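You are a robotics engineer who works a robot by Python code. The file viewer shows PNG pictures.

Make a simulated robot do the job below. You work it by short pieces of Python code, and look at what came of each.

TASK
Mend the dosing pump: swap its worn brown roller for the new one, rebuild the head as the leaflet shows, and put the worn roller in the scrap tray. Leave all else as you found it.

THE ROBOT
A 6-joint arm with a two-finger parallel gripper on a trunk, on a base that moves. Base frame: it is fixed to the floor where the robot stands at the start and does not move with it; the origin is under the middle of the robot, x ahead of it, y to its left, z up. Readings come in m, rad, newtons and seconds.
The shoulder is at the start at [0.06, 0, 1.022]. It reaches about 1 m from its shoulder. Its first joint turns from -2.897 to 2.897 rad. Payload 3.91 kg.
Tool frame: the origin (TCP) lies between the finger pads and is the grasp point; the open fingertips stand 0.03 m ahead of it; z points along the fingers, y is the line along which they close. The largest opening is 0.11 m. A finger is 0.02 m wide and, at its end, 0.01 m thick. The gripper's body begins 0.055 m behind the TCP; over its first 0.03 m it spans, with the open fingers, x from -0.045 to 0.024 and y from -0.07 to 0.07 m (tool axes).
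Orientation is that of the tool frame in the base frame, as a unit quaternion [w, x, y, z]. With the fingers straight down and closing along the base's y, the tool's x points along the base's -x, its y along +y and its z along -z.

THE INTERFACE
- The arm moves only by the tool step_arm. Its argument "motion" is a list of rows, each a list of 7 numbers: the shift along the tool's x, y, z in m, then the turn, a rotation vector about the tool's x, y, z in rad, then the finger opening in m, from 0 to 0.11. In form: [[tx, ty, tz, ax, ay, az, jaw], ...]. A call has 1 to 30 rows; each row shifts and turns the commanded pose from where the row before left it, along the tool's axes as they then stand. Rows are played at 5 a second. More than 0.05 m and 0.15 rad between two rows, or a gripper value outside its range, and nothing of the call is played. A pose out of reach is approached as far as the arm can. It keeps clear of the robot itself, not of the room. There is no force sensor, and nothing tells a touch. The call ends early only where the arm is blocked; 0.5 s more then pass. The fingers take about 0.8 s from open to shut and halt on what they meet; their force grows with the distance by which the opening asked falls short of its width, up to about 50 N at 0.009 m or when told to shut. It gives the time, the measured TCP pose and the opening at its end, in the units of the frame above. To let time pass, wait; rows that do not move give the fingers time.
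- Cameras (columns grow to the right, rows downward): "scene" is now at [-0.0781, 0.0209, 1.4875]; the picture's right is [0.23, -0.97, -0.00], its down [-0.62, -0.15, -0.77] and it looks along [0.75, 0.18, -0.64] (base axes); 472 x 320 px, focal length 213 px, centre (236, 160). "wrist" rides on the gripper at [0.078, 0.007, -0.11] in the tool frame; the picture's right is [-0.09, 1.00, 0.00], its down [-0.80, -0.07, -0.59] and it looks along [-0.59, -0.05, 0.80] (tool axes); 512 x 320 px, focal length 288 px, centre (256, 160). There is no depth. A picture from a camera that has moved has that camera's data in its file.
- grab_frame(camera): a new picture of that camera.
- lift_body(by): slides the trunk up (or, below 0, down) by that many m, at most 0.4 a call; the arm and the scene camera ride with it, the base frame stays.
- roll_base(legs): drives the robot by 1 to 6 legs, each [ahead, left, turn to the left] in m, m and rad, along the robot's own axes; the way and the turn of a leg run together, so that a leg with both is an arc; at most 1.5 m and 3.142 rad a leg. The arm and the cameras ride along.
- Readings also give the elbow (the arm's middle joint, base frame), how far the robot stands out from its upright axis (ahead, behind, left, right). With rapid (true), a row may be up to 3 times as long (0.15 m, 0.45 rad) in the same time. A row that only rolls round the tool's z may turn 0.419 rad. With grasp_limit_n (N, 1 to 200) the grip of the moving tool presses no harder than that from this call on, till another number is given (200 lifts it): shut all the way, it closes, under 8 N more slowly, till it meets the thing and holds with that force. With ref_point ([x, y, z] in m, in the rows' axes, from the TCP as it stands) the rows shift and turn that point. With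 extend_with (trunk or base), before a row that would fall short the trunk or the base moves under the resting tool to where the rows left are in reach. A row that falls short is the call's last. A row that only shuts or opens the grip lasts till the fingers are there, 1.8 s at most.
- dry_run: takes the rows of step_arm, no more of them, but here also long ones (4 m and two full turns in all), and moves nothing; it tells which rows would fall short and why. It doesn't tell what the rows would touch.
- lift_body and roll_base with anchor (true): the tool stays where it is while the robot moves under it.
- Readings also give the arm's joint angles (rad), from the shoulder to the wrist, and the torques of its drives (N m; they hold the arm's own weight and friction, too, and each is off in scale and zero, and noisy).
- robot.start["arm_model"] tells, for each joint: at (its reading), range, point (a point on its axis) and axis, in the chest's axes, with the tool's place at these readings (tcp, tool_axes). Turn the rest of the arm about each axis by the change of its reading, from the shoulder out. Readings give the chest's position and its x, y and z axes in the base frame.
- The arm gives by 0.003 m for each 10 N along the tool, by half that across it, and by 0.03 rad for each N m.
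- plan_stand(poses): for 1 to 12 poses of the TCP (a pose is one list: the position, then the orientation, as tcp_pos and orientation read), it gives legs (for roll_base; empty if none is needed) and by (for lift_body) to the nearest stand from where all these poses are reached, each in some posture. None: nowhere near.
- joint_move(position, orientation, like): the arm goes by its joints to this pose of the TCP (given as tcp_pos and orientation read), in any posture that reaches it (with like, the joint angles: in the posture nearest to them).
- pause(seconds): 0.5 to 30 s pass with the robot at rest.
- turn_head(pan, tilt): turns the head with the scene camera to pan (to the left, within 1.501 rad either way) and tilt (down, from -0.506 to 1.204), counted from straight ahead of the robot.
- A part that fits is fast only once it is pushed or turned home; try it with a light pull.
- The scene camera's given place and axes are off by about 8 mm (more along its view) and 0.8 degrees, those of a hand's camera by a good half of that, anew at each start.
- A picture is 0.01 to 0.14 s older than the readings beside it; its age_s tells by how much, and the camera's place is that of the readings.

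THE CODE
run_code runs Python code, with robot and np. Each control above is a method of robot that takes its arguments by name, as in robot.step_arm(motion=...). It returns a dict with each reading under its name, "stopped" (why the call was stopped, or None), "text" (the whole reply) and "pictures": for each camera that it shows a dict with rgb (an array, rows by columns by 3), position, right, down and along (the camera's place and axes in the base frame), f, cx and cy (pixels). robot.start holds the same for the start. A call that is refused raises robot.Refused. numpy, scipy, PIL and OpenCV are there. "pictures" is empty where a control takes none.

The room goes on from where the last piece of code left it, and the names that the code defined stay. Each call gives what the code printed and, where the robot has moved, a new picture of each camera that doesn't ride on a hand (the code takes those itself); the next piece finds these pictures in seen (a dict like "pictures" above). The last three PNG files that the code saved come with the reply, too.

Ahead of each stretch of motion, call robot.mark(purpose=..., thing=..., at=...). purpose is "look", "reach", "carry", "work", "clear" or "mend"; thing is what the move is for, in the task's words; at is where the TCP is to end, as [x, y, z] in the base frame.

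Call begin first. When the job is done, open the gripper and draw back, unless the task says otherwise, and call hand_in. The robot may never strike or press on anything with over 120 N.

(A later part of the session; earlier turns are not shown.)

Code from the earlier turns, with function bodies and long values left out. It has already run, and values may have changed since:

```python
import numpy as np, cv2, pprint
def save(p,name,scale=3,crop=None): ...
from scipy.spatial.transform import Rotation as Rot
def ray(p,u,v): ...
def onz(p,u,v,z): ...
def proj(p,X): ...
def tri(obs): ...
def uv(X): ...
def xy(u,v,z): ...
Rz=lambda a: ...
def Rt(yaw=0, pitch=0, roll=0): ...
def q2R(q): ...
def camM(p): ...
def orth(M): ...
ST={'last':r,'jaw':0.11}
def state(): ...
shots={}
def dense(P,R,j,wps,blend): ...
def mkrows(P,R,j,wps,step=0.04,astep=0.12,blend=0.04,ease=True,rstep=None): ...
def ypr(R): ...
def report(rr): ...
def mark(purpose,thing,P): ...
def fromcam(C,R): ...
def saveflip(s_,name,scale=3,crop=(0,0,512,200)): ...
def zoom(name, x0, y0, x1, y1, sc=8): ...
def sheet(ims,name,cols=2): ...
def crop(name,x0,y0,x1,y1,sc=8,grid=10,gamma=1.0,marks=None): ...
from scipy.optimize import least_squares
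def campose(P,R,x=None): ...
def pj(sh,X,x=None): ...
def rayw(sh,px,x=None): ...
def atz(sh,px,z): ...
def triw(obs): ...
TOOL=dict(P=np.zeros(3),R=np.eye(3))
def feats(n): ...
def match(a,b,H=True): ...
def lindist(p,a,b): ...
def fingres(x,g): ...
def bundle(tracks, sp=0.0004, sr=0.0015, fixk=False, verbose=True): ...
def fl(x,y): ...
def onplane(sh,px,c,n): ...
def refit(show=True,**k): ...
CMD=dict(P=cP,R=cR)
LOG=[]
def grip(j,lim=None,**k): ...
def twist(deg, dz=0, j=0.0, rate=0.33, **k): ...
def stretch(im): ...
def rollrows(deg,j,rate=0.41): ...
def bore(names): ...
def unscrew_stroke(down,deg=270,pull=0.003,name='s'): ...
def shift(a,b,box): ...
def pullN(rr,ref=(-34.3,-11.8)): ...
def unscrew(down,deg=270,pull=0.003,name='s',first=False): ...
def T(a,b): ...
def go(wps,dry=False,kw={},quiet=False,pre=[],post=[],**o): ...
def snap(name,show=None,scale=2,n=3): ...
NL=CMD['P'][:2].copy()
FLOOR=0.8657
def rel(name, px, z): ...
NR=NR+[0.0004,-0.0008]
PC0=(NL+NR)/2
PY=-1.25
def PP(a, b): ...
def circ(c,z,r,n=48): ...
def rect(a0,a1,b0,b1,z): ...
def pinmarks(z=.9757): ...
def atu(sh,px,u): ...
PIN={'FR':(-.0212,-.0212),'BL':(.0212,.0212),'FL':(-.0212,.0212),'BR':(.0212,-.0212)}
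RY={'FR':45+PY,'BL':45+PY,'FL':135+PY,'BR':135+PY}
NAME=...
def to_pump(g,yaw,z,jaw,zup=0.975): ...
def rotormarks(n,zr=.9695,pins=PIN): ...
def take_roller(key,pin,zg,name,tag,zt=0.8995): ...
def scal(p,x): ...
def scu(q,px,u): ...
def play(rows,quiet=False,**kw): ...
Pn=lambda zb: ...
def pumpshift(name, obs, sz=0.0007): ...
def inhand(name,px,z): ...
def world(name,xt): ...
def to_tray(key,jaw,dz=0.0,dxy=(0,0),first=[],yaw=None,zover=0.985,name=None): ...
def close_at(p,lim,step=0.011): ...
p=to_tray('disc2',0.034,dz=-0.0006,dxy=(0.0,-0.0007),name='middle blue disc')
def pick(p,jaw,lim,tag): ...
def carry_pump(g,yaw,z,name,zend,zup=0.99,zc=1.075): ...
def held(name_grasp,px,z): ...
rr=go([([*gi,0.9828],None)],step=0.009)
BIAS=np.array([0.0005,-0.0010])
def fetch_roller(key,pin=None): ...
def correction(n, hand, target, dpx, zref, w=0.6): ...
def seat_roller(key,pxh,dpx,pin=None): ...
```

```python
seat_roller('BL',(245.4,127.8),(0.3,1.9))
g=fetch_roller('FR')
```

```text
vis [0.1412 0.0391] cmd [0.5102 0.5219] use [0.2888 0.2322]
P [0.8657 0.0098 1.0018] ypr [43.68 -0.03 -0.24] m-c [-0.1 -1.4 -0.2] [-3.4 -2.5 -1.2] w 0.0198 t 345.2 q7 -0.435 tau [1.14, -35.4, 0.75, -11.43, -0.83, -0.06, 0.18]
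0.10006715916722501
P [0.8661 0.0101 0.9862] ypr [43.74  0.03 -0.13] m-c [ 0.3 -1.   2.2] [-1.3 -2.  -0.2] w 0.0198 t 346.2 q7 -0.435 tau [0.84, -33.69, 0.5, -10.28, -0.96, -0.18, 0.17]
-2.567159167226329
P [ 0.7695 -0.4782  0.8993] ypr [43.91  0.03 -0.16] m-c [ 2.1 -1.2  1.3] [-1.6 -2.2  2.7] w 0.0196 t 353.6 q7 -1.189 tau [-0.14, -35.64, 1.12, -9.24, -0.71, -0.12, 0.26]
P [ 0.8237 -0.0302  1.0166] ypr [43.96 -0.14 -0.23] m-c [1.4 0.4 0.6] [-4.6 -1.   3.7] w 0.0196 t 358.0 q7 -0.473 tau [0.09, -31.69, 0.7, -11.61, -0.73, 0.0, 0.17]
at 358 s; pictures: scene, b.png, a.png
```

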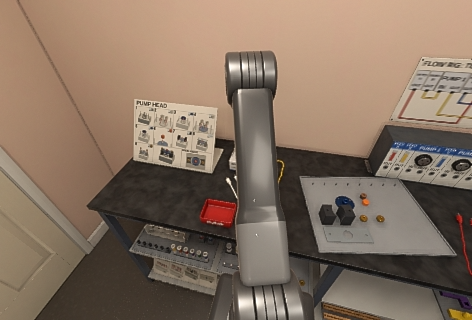

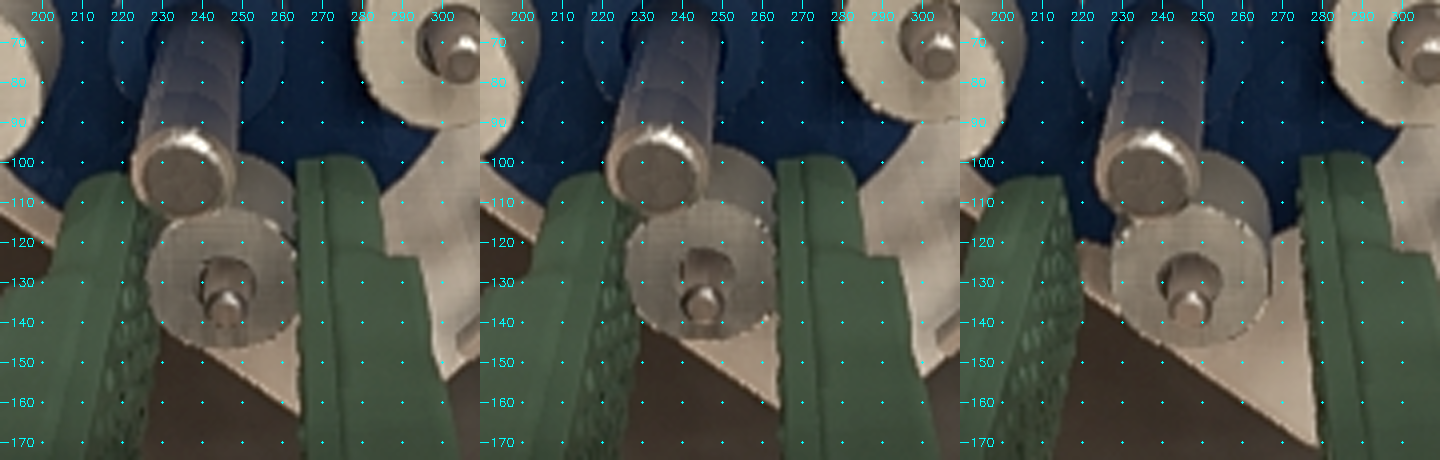

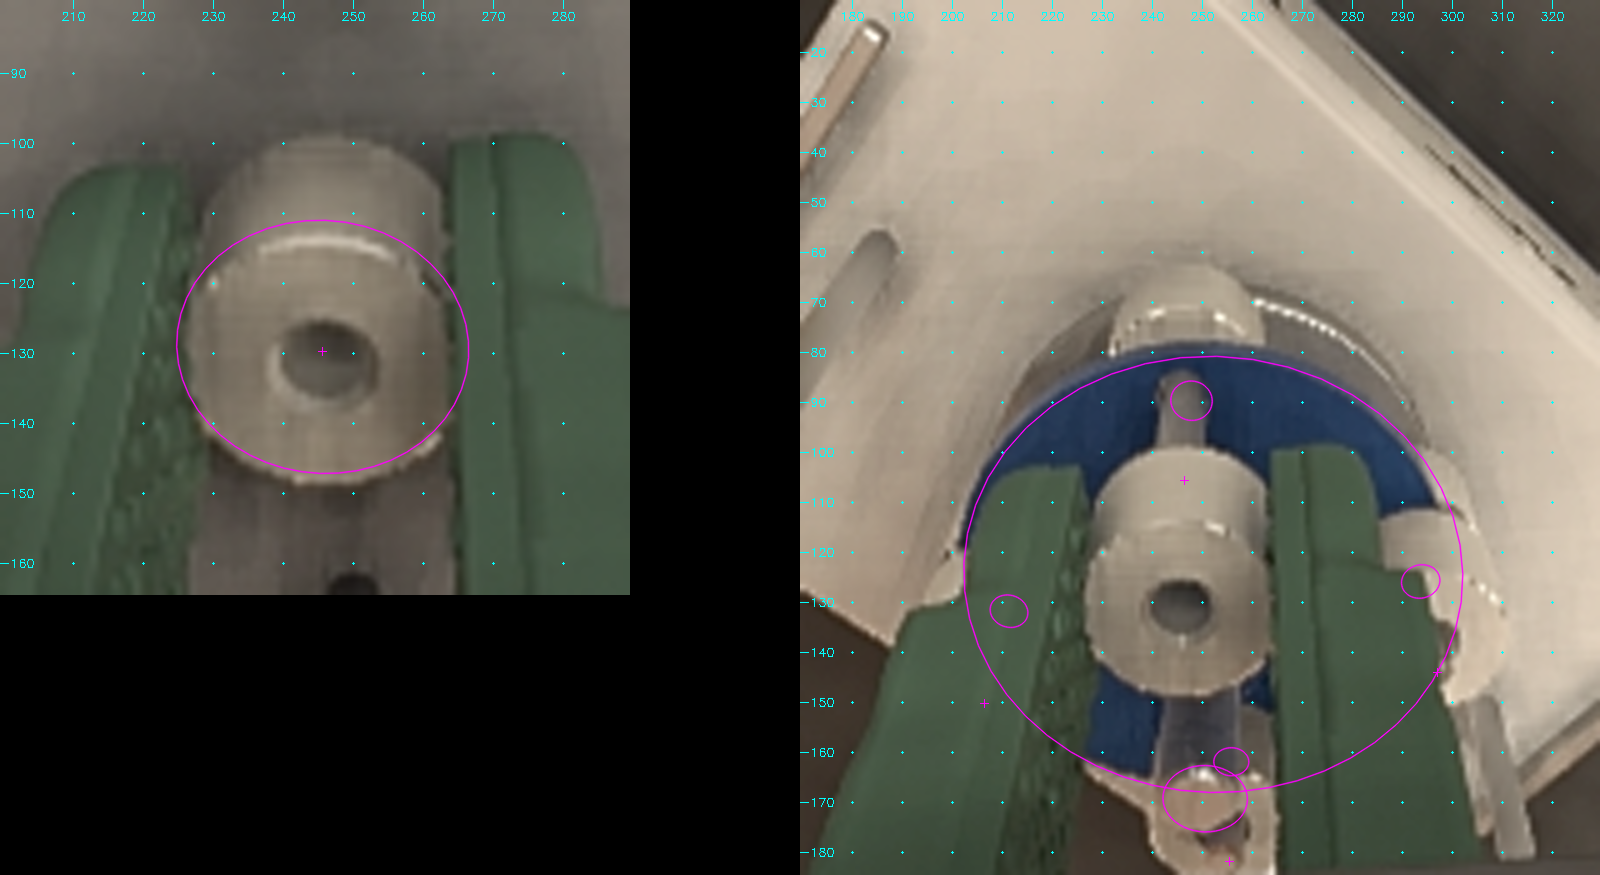

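```python
seat_roller('FR',(245.6,131.6),(-1.5,-0.5))
p=to_tray('disc1',0.034,dz=-0.0003,name='top blue disc')
rr=pick(p,0.032,30,'f6');assert 0.017<rr['width']<0.023
g=PC0-BIAS;carry_pump(g,90+PY,1.043,'top blue disc',1.006);snap('f7')
sheet([crop('f2',170,10,330,185,5,gamma=.7),crop('f7',170,10,330,185,5,gamma=.7,marks=rotormarks('f7',zr=.9695,pins=['FR','BR']))],'a.png',2)
```

```text
vis [-1.6517 -3.0672] cmd [-1.0292 -0.8045] use [-1.4027 -2.1621]
P [ 0.8219 -0.0325  1.0083] ypr [43.93  0.09 -0.31] m-c [1.1 0.2 6.3] [-2.9 -4.9  3.2] w 0.0196 t 359.0 q7 -0.48 tau [0.61, -23.93, 0.59, -6.95, -0.44, -0.59, 0.18]
-11.728676964405643
Traceback (most recent call last):
  File "code75", line 2, in <module>
    seat_roller('FR',(245.6,131.6),(-1.5,-0.5))
    ~~~~~~~~~~~^^^^^^^^^^^^^^^^^^^^^^^^^^^^^^^^
  File "code72", line 14, in seat_roller
    assert f>-6
           ^^^^
AssertionError
at 359 s; pictures: scene
```

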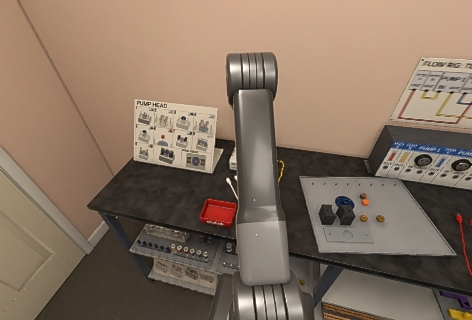

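```python
snap('FRx');n='FRx'
sheet([crop(k,190,50,320,190,6,gamma=.8,marks=[pj(k,m) for m in [circ(PC0,.999,.005),circ(PC0,.9515,.036),circ(NR,.9985,.003)]+[circ(PP(*v),.9515,.00275) for v in PIN.values()]+pinmarks(.9755)]) for k in ('FRx','FR2')],'a.png',2)
print(shots['FR2']['P'],shots['FR1']['P'],CMD['P'],PP(*PIN['FR']))
print(inhand('FR5',(245.6,131.6),FLOOR+.018),shots['FR5']['P'])
```

```text
[ 0.8218 -0.0321  1.0199] [ 0.8229 -0.033   0.9852] [ 0.8208 -0.0327  1.002 ] [ 0.8227 -0.0315]
[-0.0013 -0.0001  0.0156] [ 0.7695 -0.4782  0.8993]
at 359 s; pictures: a.png
```

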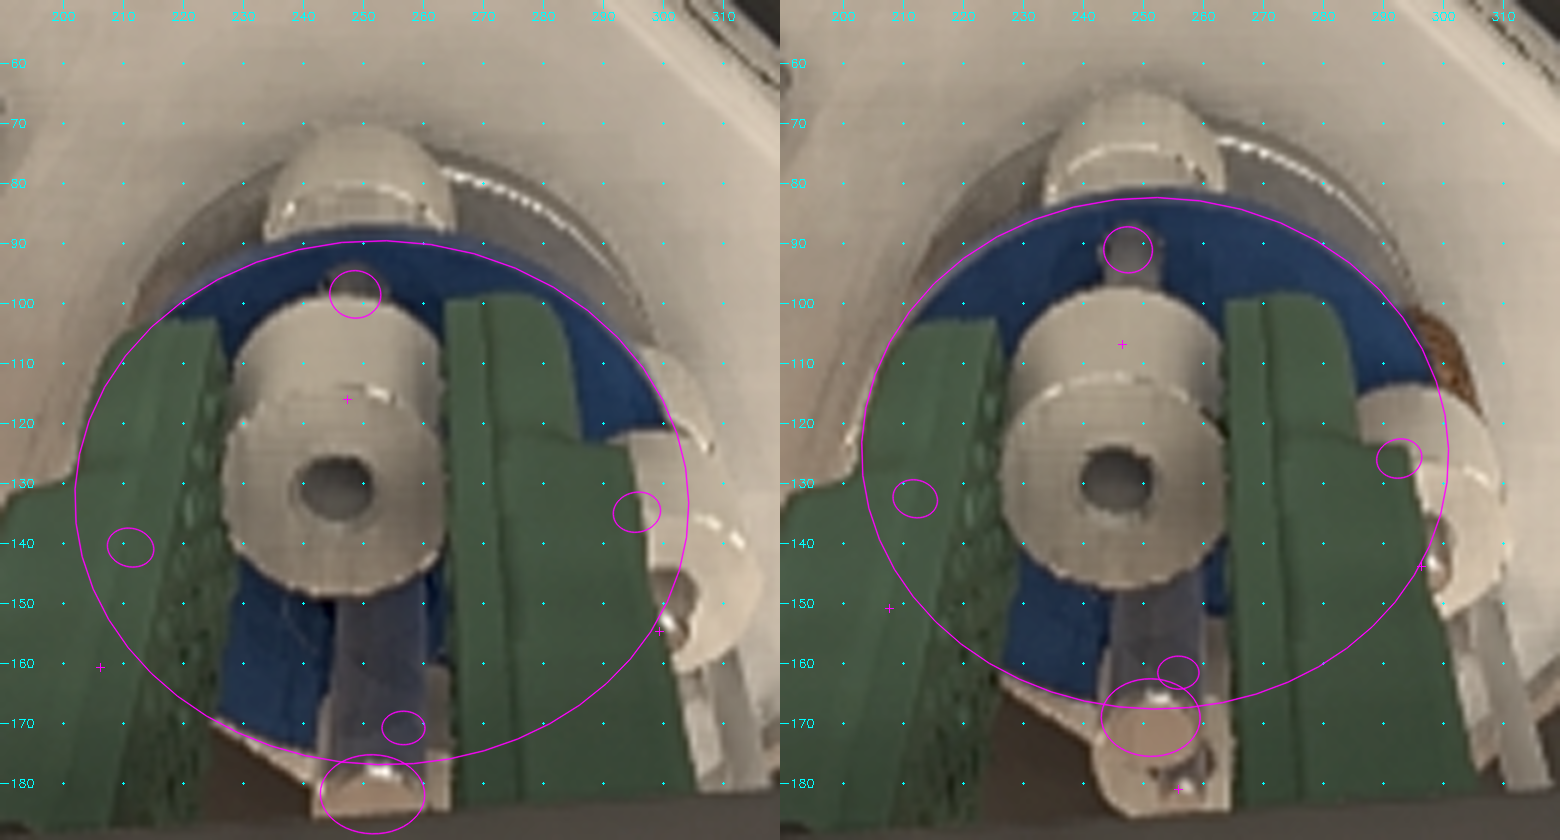

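```python
def mk(k):
    hand=inhand('FR5',(245.6,131.6),FLOOR+.018)
    return [pj(k,m) for m in [circ(PP(*PIN['FR']),.9515,.0035),circ(PP(*PIN['FR']),.947,.011),circ(PP(*PIN['FR']),.929,.011),circ(PC0,.929,.036),circ(PC0,.999,.005),circ(PC0,.9515,.036)]+pinmarks(.9755)]
snap('FRx',n=8)
sheet([crop(k,215,60,285,155,11,gamma=.8,marks=mk(k),grid=5) for k in ('FRx','FR1')],'a.png',2)
sheet([crop(k,140,0,340,190,4,gamma=.8,marks=mk(k)+[pj(k,circ(NR,.9985,.003)),pj(k,circ(NR,.9215,.003))]) for k in ('FRx','FR1')],'b.png',2)
print(pj(TOOL,[-.0013,-.0001,.0335]))
```

```text
[246.6833 115.7294]
at 359 s; pictures: a.png, b.png
```

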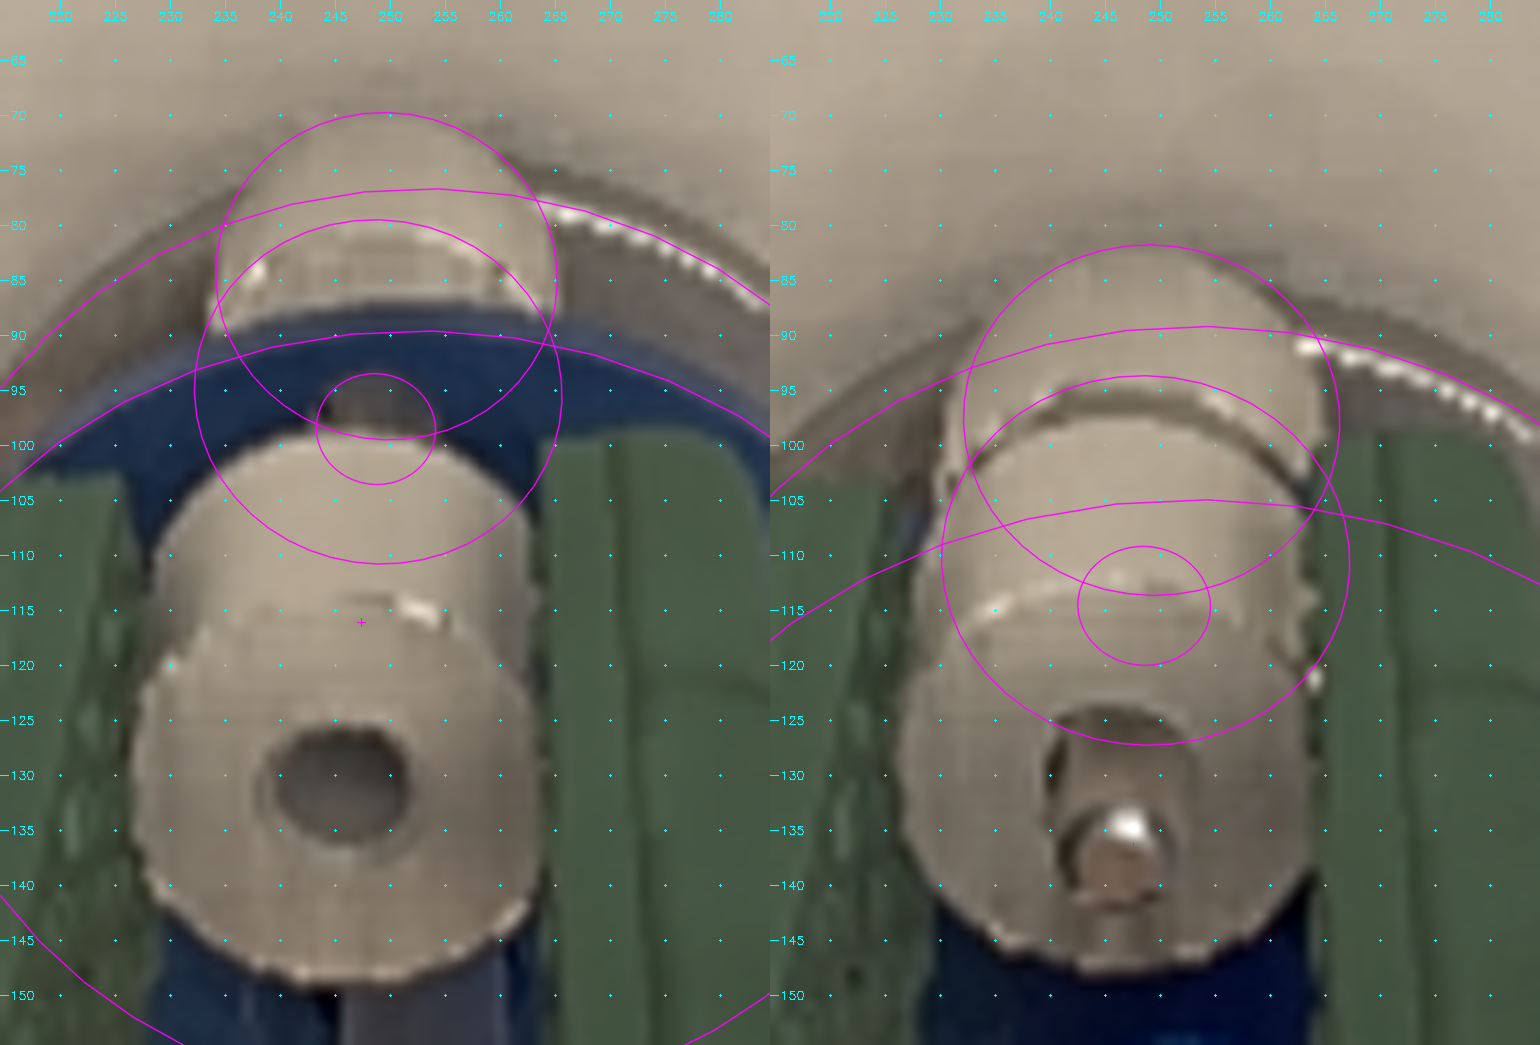

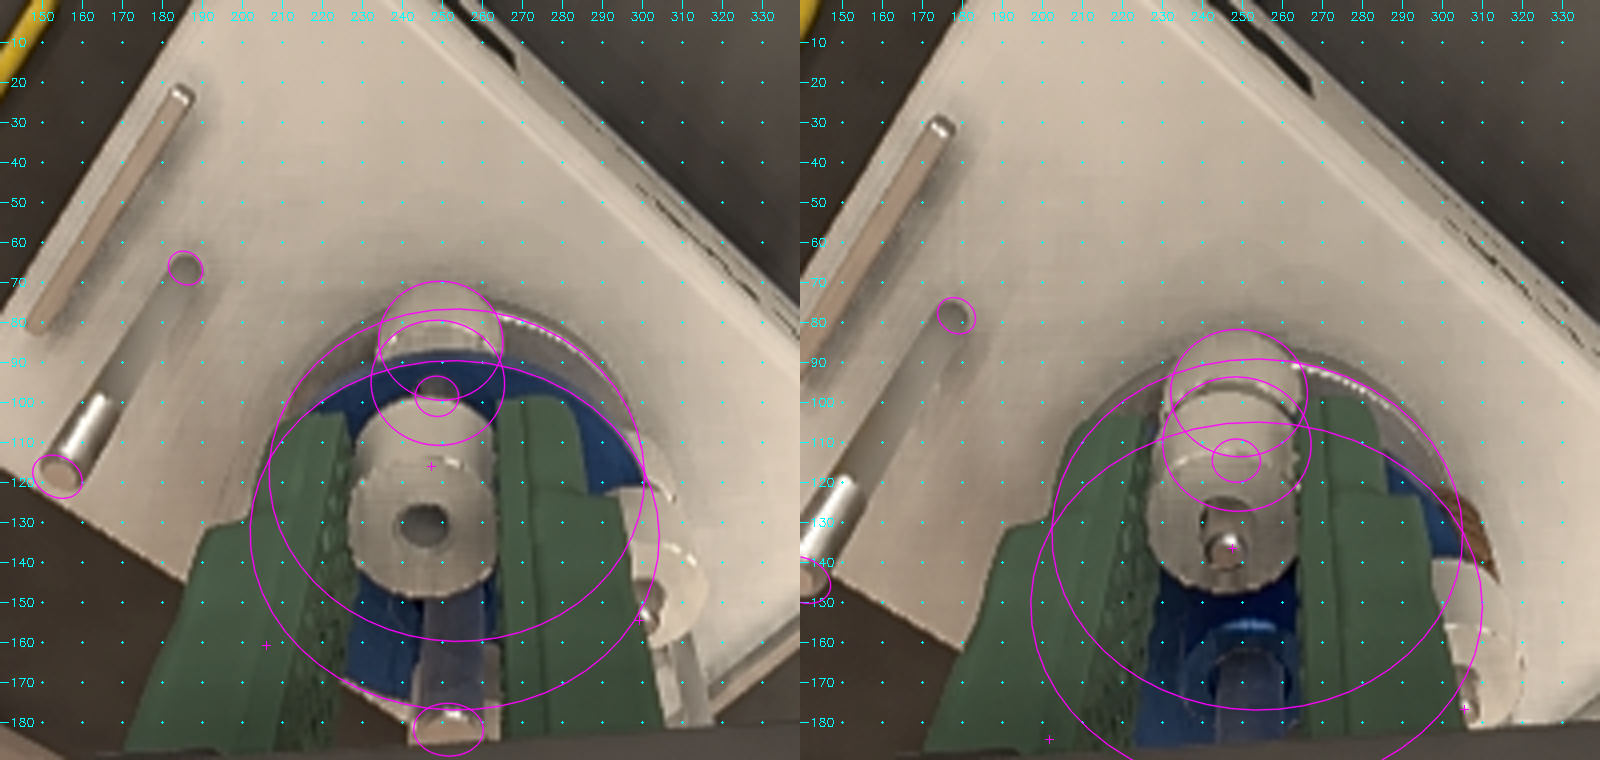

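```python
mark('mend',NAME['FR'],[0.820,-0.0318,0.984])
gi=CMD['P'][:2]+np.array([-0.0008,0.0010]);ref=(-31.7,-11.2)
rr=go([([*gi,1.0055],None)],step=0.003,ease=False);snap('FRy');print(pullN(rr,ref))
sheet([crop(k,215,60,285,155,9,gamma=.8,marks=mk(k),grid=5) for k in ('FRx','FRy')],'a.png',2)
```

```text
P [ 0.8221 -0.0328  1.0058] ypr [43.9  -0.1  -0.14] m-c [ 2.  -1.1  0.3] [-3.  -0.4  2.6] w 0.0196 t 359.8 q7 -0.478 tau [1.47, -33.26, 0.8, -11.42, -1.17, -0.34, 0.27]
1.8764271323035586
at 360 s; pictures: scene, a.png
```

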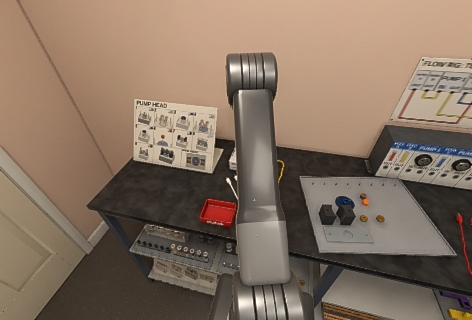

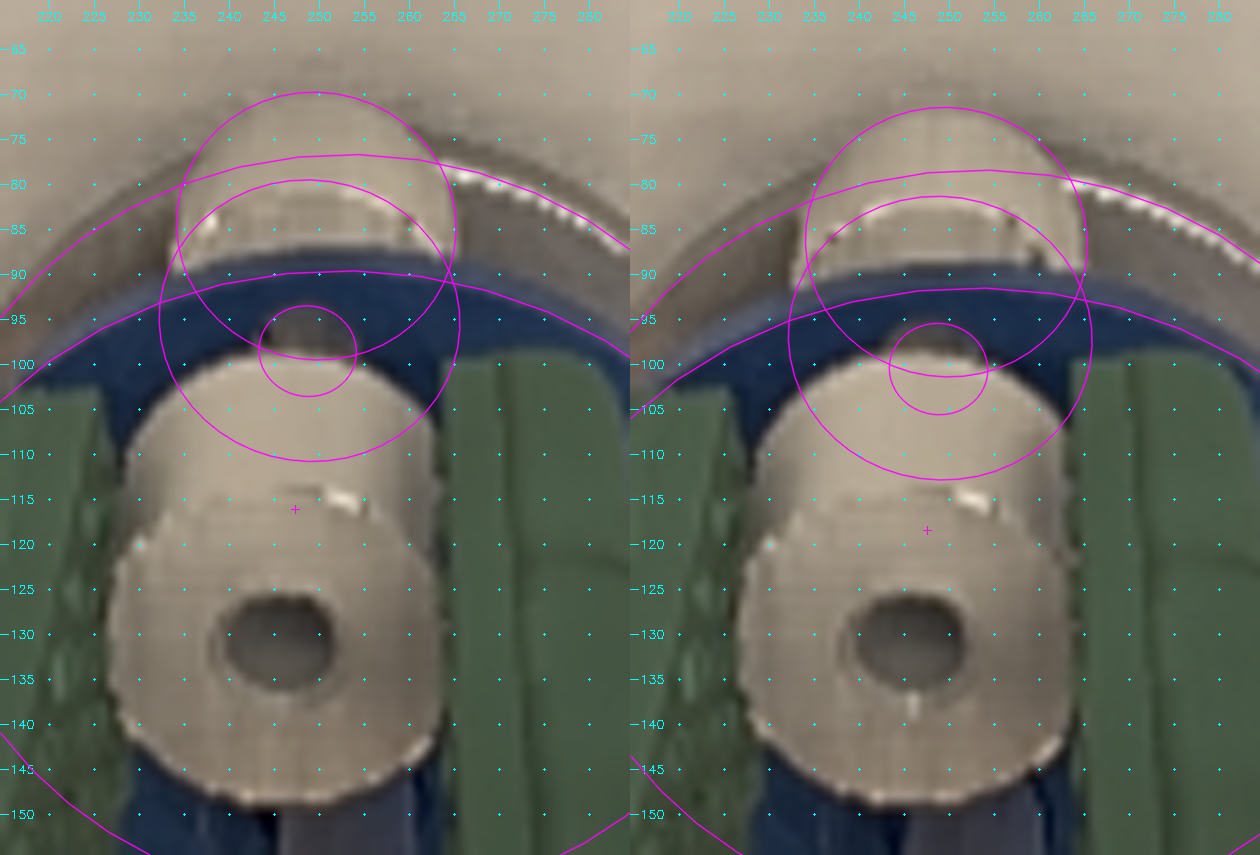

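```python
gi=gi+[0.0011,-0.0003]
mark('carry',NAME['FR'],[*gi,0.984])
rr=go([([*gi,0.999],None)],step=0.004,ease=False);f=pullN(rr,ref);print(f);assert f>-6
rr=go([([*gi,0.9842],None)],step=0.008);snap('FR7');f=pullN(rr,ref);print(f);assert f>-12
mark('clear',NAME['FR'],[*gi,1.05]);grip(0.032,quiet=True);snap('FR8')
sheet([crop('FR'+k,190,60,310,175,4,gamma=.8) for k in '178'],'b.png',3)
p=to_tray('disc1',0.034,dz=-0.0003,name='top blue disc')
rr=pick(p,0.032,30,'f6');assert 0.017<rr['width']<0.023
g=PC0-BIAS;carry_pump(g,90+PY,1.043,'top blue disc',1.006);snap('f7')
sheet([crop('f2',170,10,330,185,5,gamma=.7),crop('f7',170,10,330,185,5,gamma=.7,marks=rotormarks('f7',zr=.9695,pins=['FR','BR']))],'a.png',2)
```

```text
P [ 0.821  -0.0333  0.9999] ypr [43.92 -0.13 -0.09] m-c [-0.1 -1.3  0.9] [-2.7  0.6  3. ] w 0.0196 t 360.5 q7 -0.478 tau [1.65, -31.48, 0.45, -11.58, -1.21, -0.86, 0.2]
0.011417058428477291
P [ 0.822  -0.0334  0.9846] ypr [43.98  0.01 -0.07] m-c [ 0.9 -1.4  0.4] [-0.7 -0.9  4. ] w 0.0196 t 361.8 q7 -0.478 tau [1.01, -31.38, 0.78, -9.77, -1.3, -0.05, 0.25]
-1.314976494291471
P [ 0.6873 -0.4287  0.9037] ypr [88.65 -0.03 -0.02] m-c [ 0.6 -2.7  1.5] [-0.6 -0.3 -1.8] w 0.0197 t 368.8 q7 -1.95 tau [-0.72, -29.53, 0.49, -5.33, -0.09, 0.33, 0.21]
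P [ 0.8462 -0.0107  1.0435] ypr [88.59 -0.02  0.16] m-c [ 2.3 -0.9  0.5] [-0.2  2.8 -2.8] w 0.0197 t 373.1 q7 -1.239 tau [0.41, -33.35, 0.49, -11.94, -0.72, 0.06, 0.17]
at 373 s; pictures: scene, b.png, a.png
```

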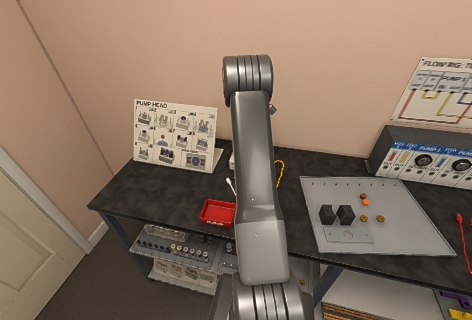

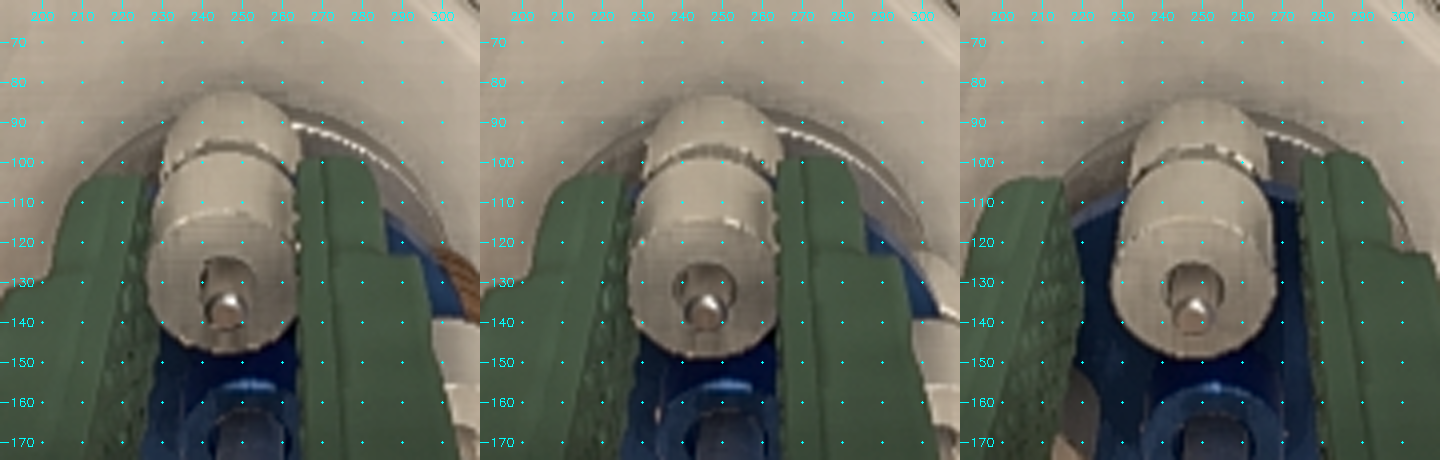

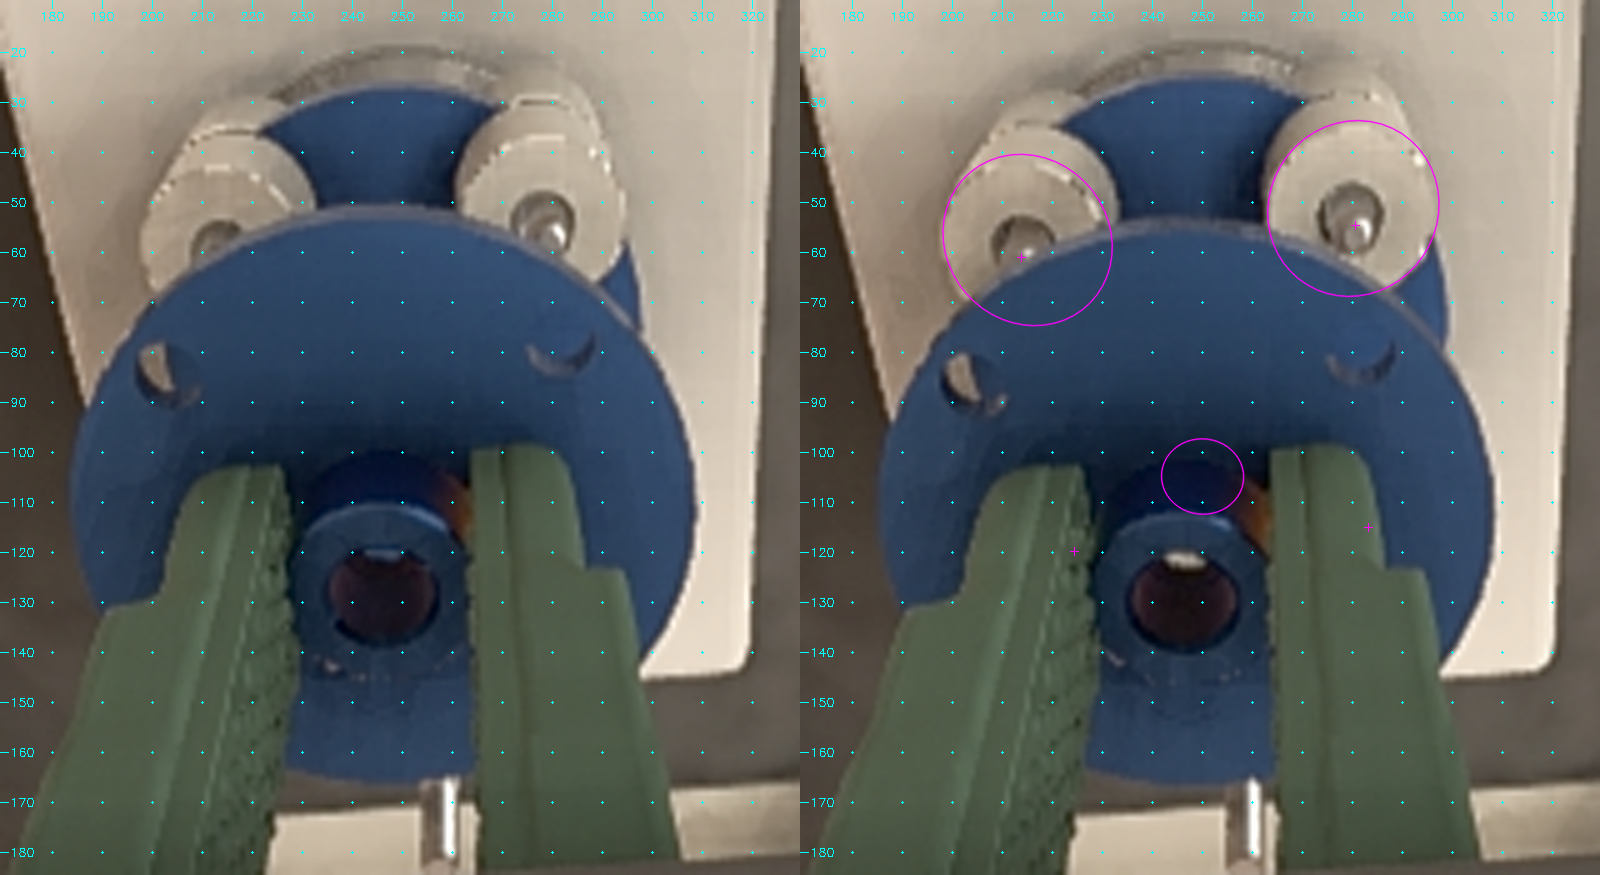

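```python
sheet([crop('f6',180,45,315,170,7,gamma=.7),crop('f7',250,25,310,75,10,gamma=.8,marks=rotormarks('f7',zr=.9695,pins=['FR','BR']))],'a.png',2)
# depth of the disc in the hand from the spacing of its holes
def two_holes(pa,pb,sep):
    o,da=rayw(TOOL,pa);o,db=rayw(TOOL,pb)
    f=lambda z:(o+da*(z-o[2])/da[2],o+db*(z-o[2])/db[2])
    z=least_squares(lambda z:np.linalg.norm(np.subtract(*f(z[0])))-sep,[.03],xtol=1e-12,ftol=1e-14,gtol=1e-14).x[0];return f(z)
print([shift('f3','f6',bx) for bx in [(193,74,214,95),(271,67,292,88),(230,108,262,142),(230,44,262,58),(232,158,260,172)]])
print(shots['f3']['P'],shots['f6']['P'])
```

```text
[(array([0.97, 1.76]), 0.968), (array([-0.2 ,  2.24]), 0.973), (array([0.34, 1.47]), 0.865), (array([0.03, 2.61]), 0.995), (array([0.59, 0.3 ]), 0.998)]
[ 0.6876 -0.4268  0.9029] [ 0.6873 -0.4287  0.9037]
at 373 s; pictures: a.png
```

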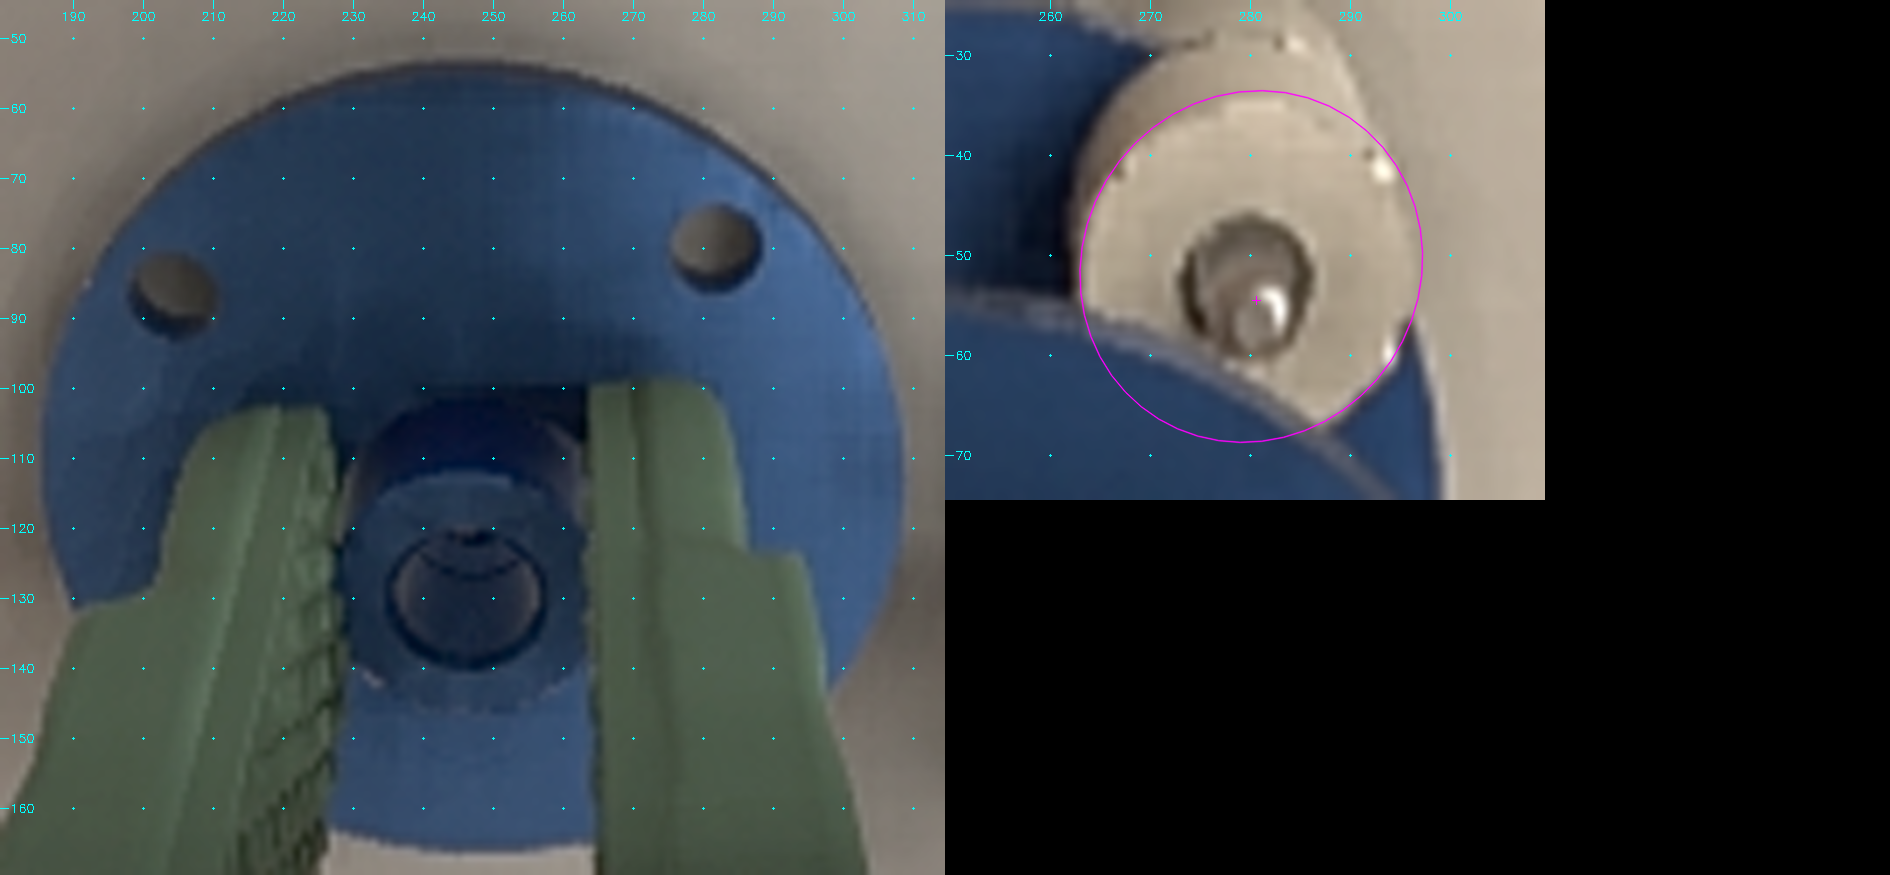

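```python
Pm_=np.array([[.0212,-.0212,0],[.0212,.0212,0],[0,0,-.0145],[.036,0,.003],[-.036,0,0]])
obs0=np.array([[203.4,84.7],[281.8,77.9],[246,128.6],[246,50.6],[247,166]])
dsh=np.array([[.97,1.76],[-.2,2.24],[.34,1.47],[0,2.61],[0,.3]])
def discpx(x): return pj(TOOL,Pm_@Rot.from_rotvec([0,x[3],x[4]]).as_matrix().T+x[:3])
W_=np.array([[1,1],[1,1],[1,1],[0,1],[0,1]])
def fitdisc(ob):
    f=least_squares(lambda x:np.r_[((discpx(x)-ob)*W_).ravel()/.3,x[3]/.01,(x[2]-.0327)/.002,x[1]/.0004],[0,0,.0327,0,0],x_scale=.001);return f.x,np.round(f.fun,1)
x0,r0_=fitdisc(obs0);x1,r1_=fitdisc(obs0+dsh);print(x0*1e3,r0_);print(x1*1e3,r1_)
hand=x1[:3]+[0,0,.004]
e=correction('f7',hand,PC0,np.array([-0.2,1.0]),.975,w=.4)
print('yaw in hand',np.degrees(x1[4]),np.degrees(x0[4]))
```

```text
[-1.2592 -0.0475 32.5861 -9.6243 -0.6048] [-0.1 -0.9  0.6 -1.3 -0.4  1.1 -0.   1.5  0.  -0.4 -1.  -0.1 -0.1]
[-2.9966 -0.1476 34.2271 -4.0648  2.6991] [-0.1 -0.6  0.8 -1.4 -0.6  0.7 -0.   1.4  0.  -0.1 -0.4  0.8 -0.4]
vis [-1.7245 -2.4198] cmd [-0.2129 -2.9926] use [-0.8175 -2.7635]
yaw in hand 0.15464972263217638 -0.034650172699294095
at 373 s; pictures: none, as the robot has not moved
```

```python
gi=CMD['P'][:2]+[-0.0005,-0.0027];ref=(-33.7,-11.5)
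rr=go([([*gi,1.040],None),([*gi,1.032],None)],step=0.003,ease=False,blend=0);f=pullN(rr,ref);print(f)
if f>-6:
    rr=go([([*gi,1.016],None)],step=0.008,ease=False);print(pullN(rr,ref))
snap('f8')
sheet([crop('f8',170,20,330,185,7,gamma=.7,marks=[pj('f8',m) for m in pinmarks(.9755)])],'a.png',1)
```

```text
P [ 0.8442 -0.0132  1.0318] ypr [88.64 -0.06  0.11] m-c [ 0.8 -0.7 -0.2] [-1.   2.  -1.9] w 0.0197 t 374.3 q7 -1.243 tau [0.65, -33.19, 0.92, -11.79, -0.77, -0.26, 0.17]
-0.37038280725319633
P [ 0.8437 -0.0125  1.0164] ypr [88.69 -0.07  0.06] m-c [0.3 0.  0.4] [-1.2  1.  -1.1] w 0.0197 t 375.2 q7 -1.241 tau [-0.47, -33.42, 0.64, -11.73, -0.76, -0.18, 0.26]
-0.1558092679650782
at 375 s; pictures: scene, a.png
```

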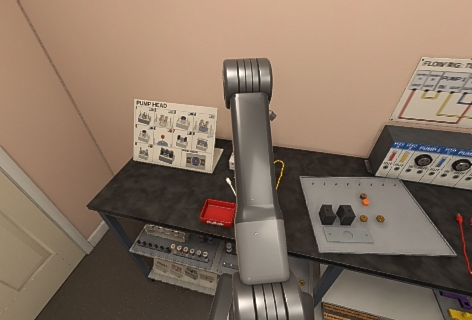

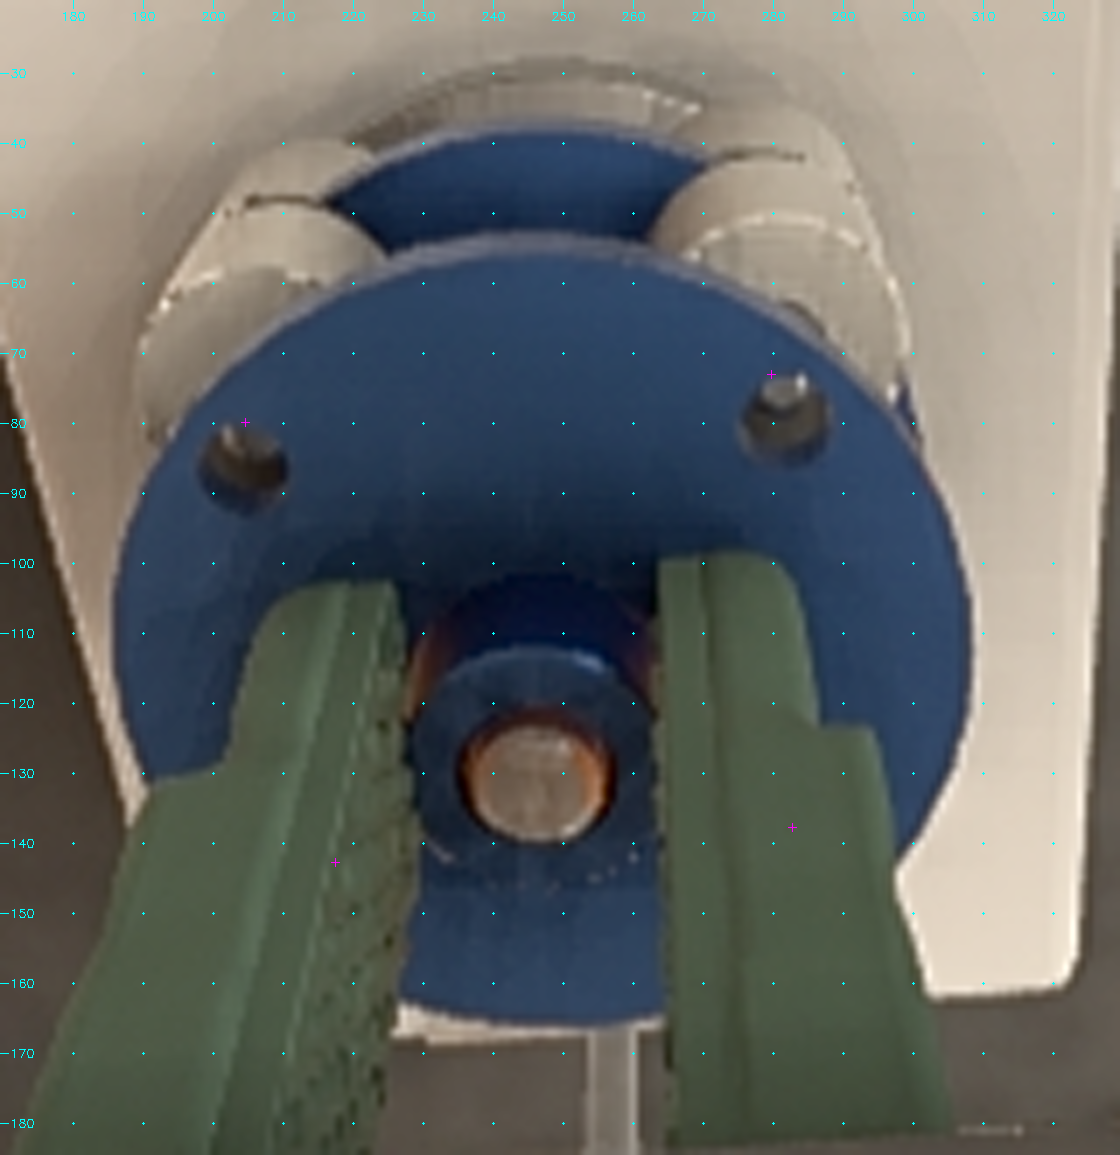

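```python
rr=go([([*(gi+[0,-0.0003]),1.0068],None)],step=0.004,ease=False);f=pullN(rr,ref);print(f);snap('f9');assert f>-7
mark('clear','top blue disc',[*gi,1.05]);grip(0.034,quiet=True);snap('f10')
sheet([crop(k,170,30,330,185,3,gamma=.7) for k in ('f1','f9','f10')],'b.png',3)
p=to_tray('cap',0.036,dz=0.0005,name='orange cap')
rr=pick(p,0.034,40,'e6');assert 0.02<rr['width']<0.026
g=PC0-BIAS;carry_pump(g,90+PY,1.044,'orange cap',1.022);snap('e7')
sheet([crop('e3',170,10,330,185,5,gamma=.7),crop('e7',170,10,330,185,5,gamma=.7,marks=[pj('e7',m) for m in pinmarks(.9755)+[circ(PC0,.9735,.036),circ(NL,.9985,.003)]])],'a.png',2)
print('cap in hand',[shift('e3',k,(228,94,264,150)) for k in ('e6','e7')],'pump',[shift('e3','e7',bx) for bx in [(203,52,223,72),(269,46,289,66),(225,28,270,45)]])
```

```text
P [ 0.8444 -0.0137  1.0077] ypr [88.77 -0.09  0.06] m-c [ 1.  -0.9  0.9] [-1.6  1.2  0.3] w 0.0197 t 376.1 q7 -1.244 tau [1.08, -32.69, 0.78, -10.69, -0.91, -0.33, 0.17]
-1.663196776359979
P [ 0.7025 -0.5052  0.9121] ypr [89.82 -0.1  -0.13] m-c [ 1.1 -0.5 14.1] [-1.7 -2.3 -3.2] w 0.0009 t 384.3 q7 -2.079 tau [-1.42, -12.11, 0.5, -1.67, 0.83, -1.66, 0.2]
Traceback (most recent call last):
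  File "code83", line 6, in <module>
    rr=pick(p,0.034,40,'e6');assert 0.02<rr['width']<0.026
                                    ^^^^^^^^^^^^^^^^^^^^^^
AssertionError
at 384 s; pictures: scene, b.png
```

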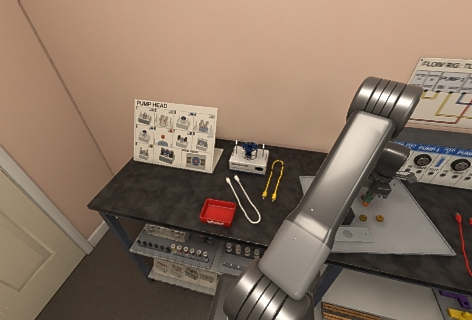

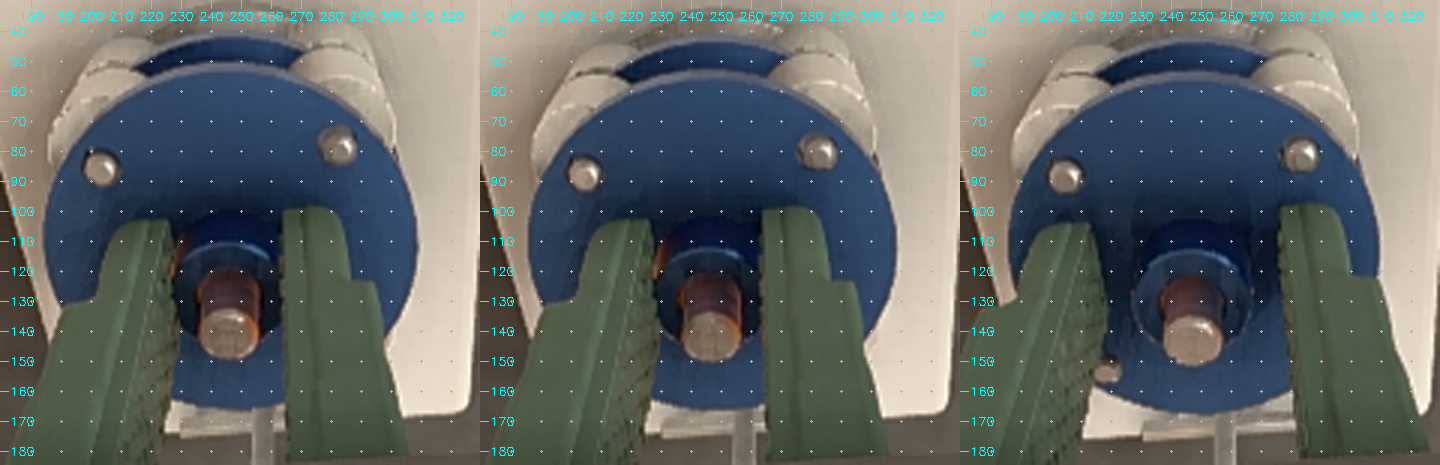

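```python
snap('e6x');save(shots['e6x'],'a.png',3)
sheet([crop('e5',150,30,350,190,4,gamma=.8),crop('e6x',150,30,350,190,4,gamma=.8),crop(seen['scene']['rgb'],320,160,420,250,7)],'b.png',2)
print(ST['last']['text']);print(LOG[-2][0],LOG[-2][4],LOG[-2][5])
```

```text
clock: 384.3
tcp_pos: [0.7951, -0.3413, 0.9121]
orientation: [-0.001, 0.778, -0.628, 0.003]
width: 0.0009
joint angles: [0.506, 1.056, 0.0, 1.136, -0.002, 0.948, -2.079]
joint torques: [-1.42, -12.11, 0.5, -1.67, 0.83, -1.66, 0.2]
elbow: [0.5624, -0.2046, 1.3655]
joints allow a turn about the tool's z of: [5.061, -0.873]
trunk travel left (down, up): [-0.527, 0.013]
robot x, y, heading: [0.1664, -0.1131, 0.214]
stands out: [0.653, 0.28, 0.28, 0.458]
chest position: [0.1674, -0.1143, 1.1116]
chest axes: [[0.9773, 0.2118, 0.0009], [-0.2118, 0.9773, -0.0002], [-0.0009, 0.0, 1.0]]
head pan, tilt: [0.236, 0.688]
[ 0.7046 -0.5072  0.9215] [0.42, -32.71, 0.74, -9.7, -0.63, -0.07, 0.19] 0.0357
at 384 s; pictures: a.png, b.png
```

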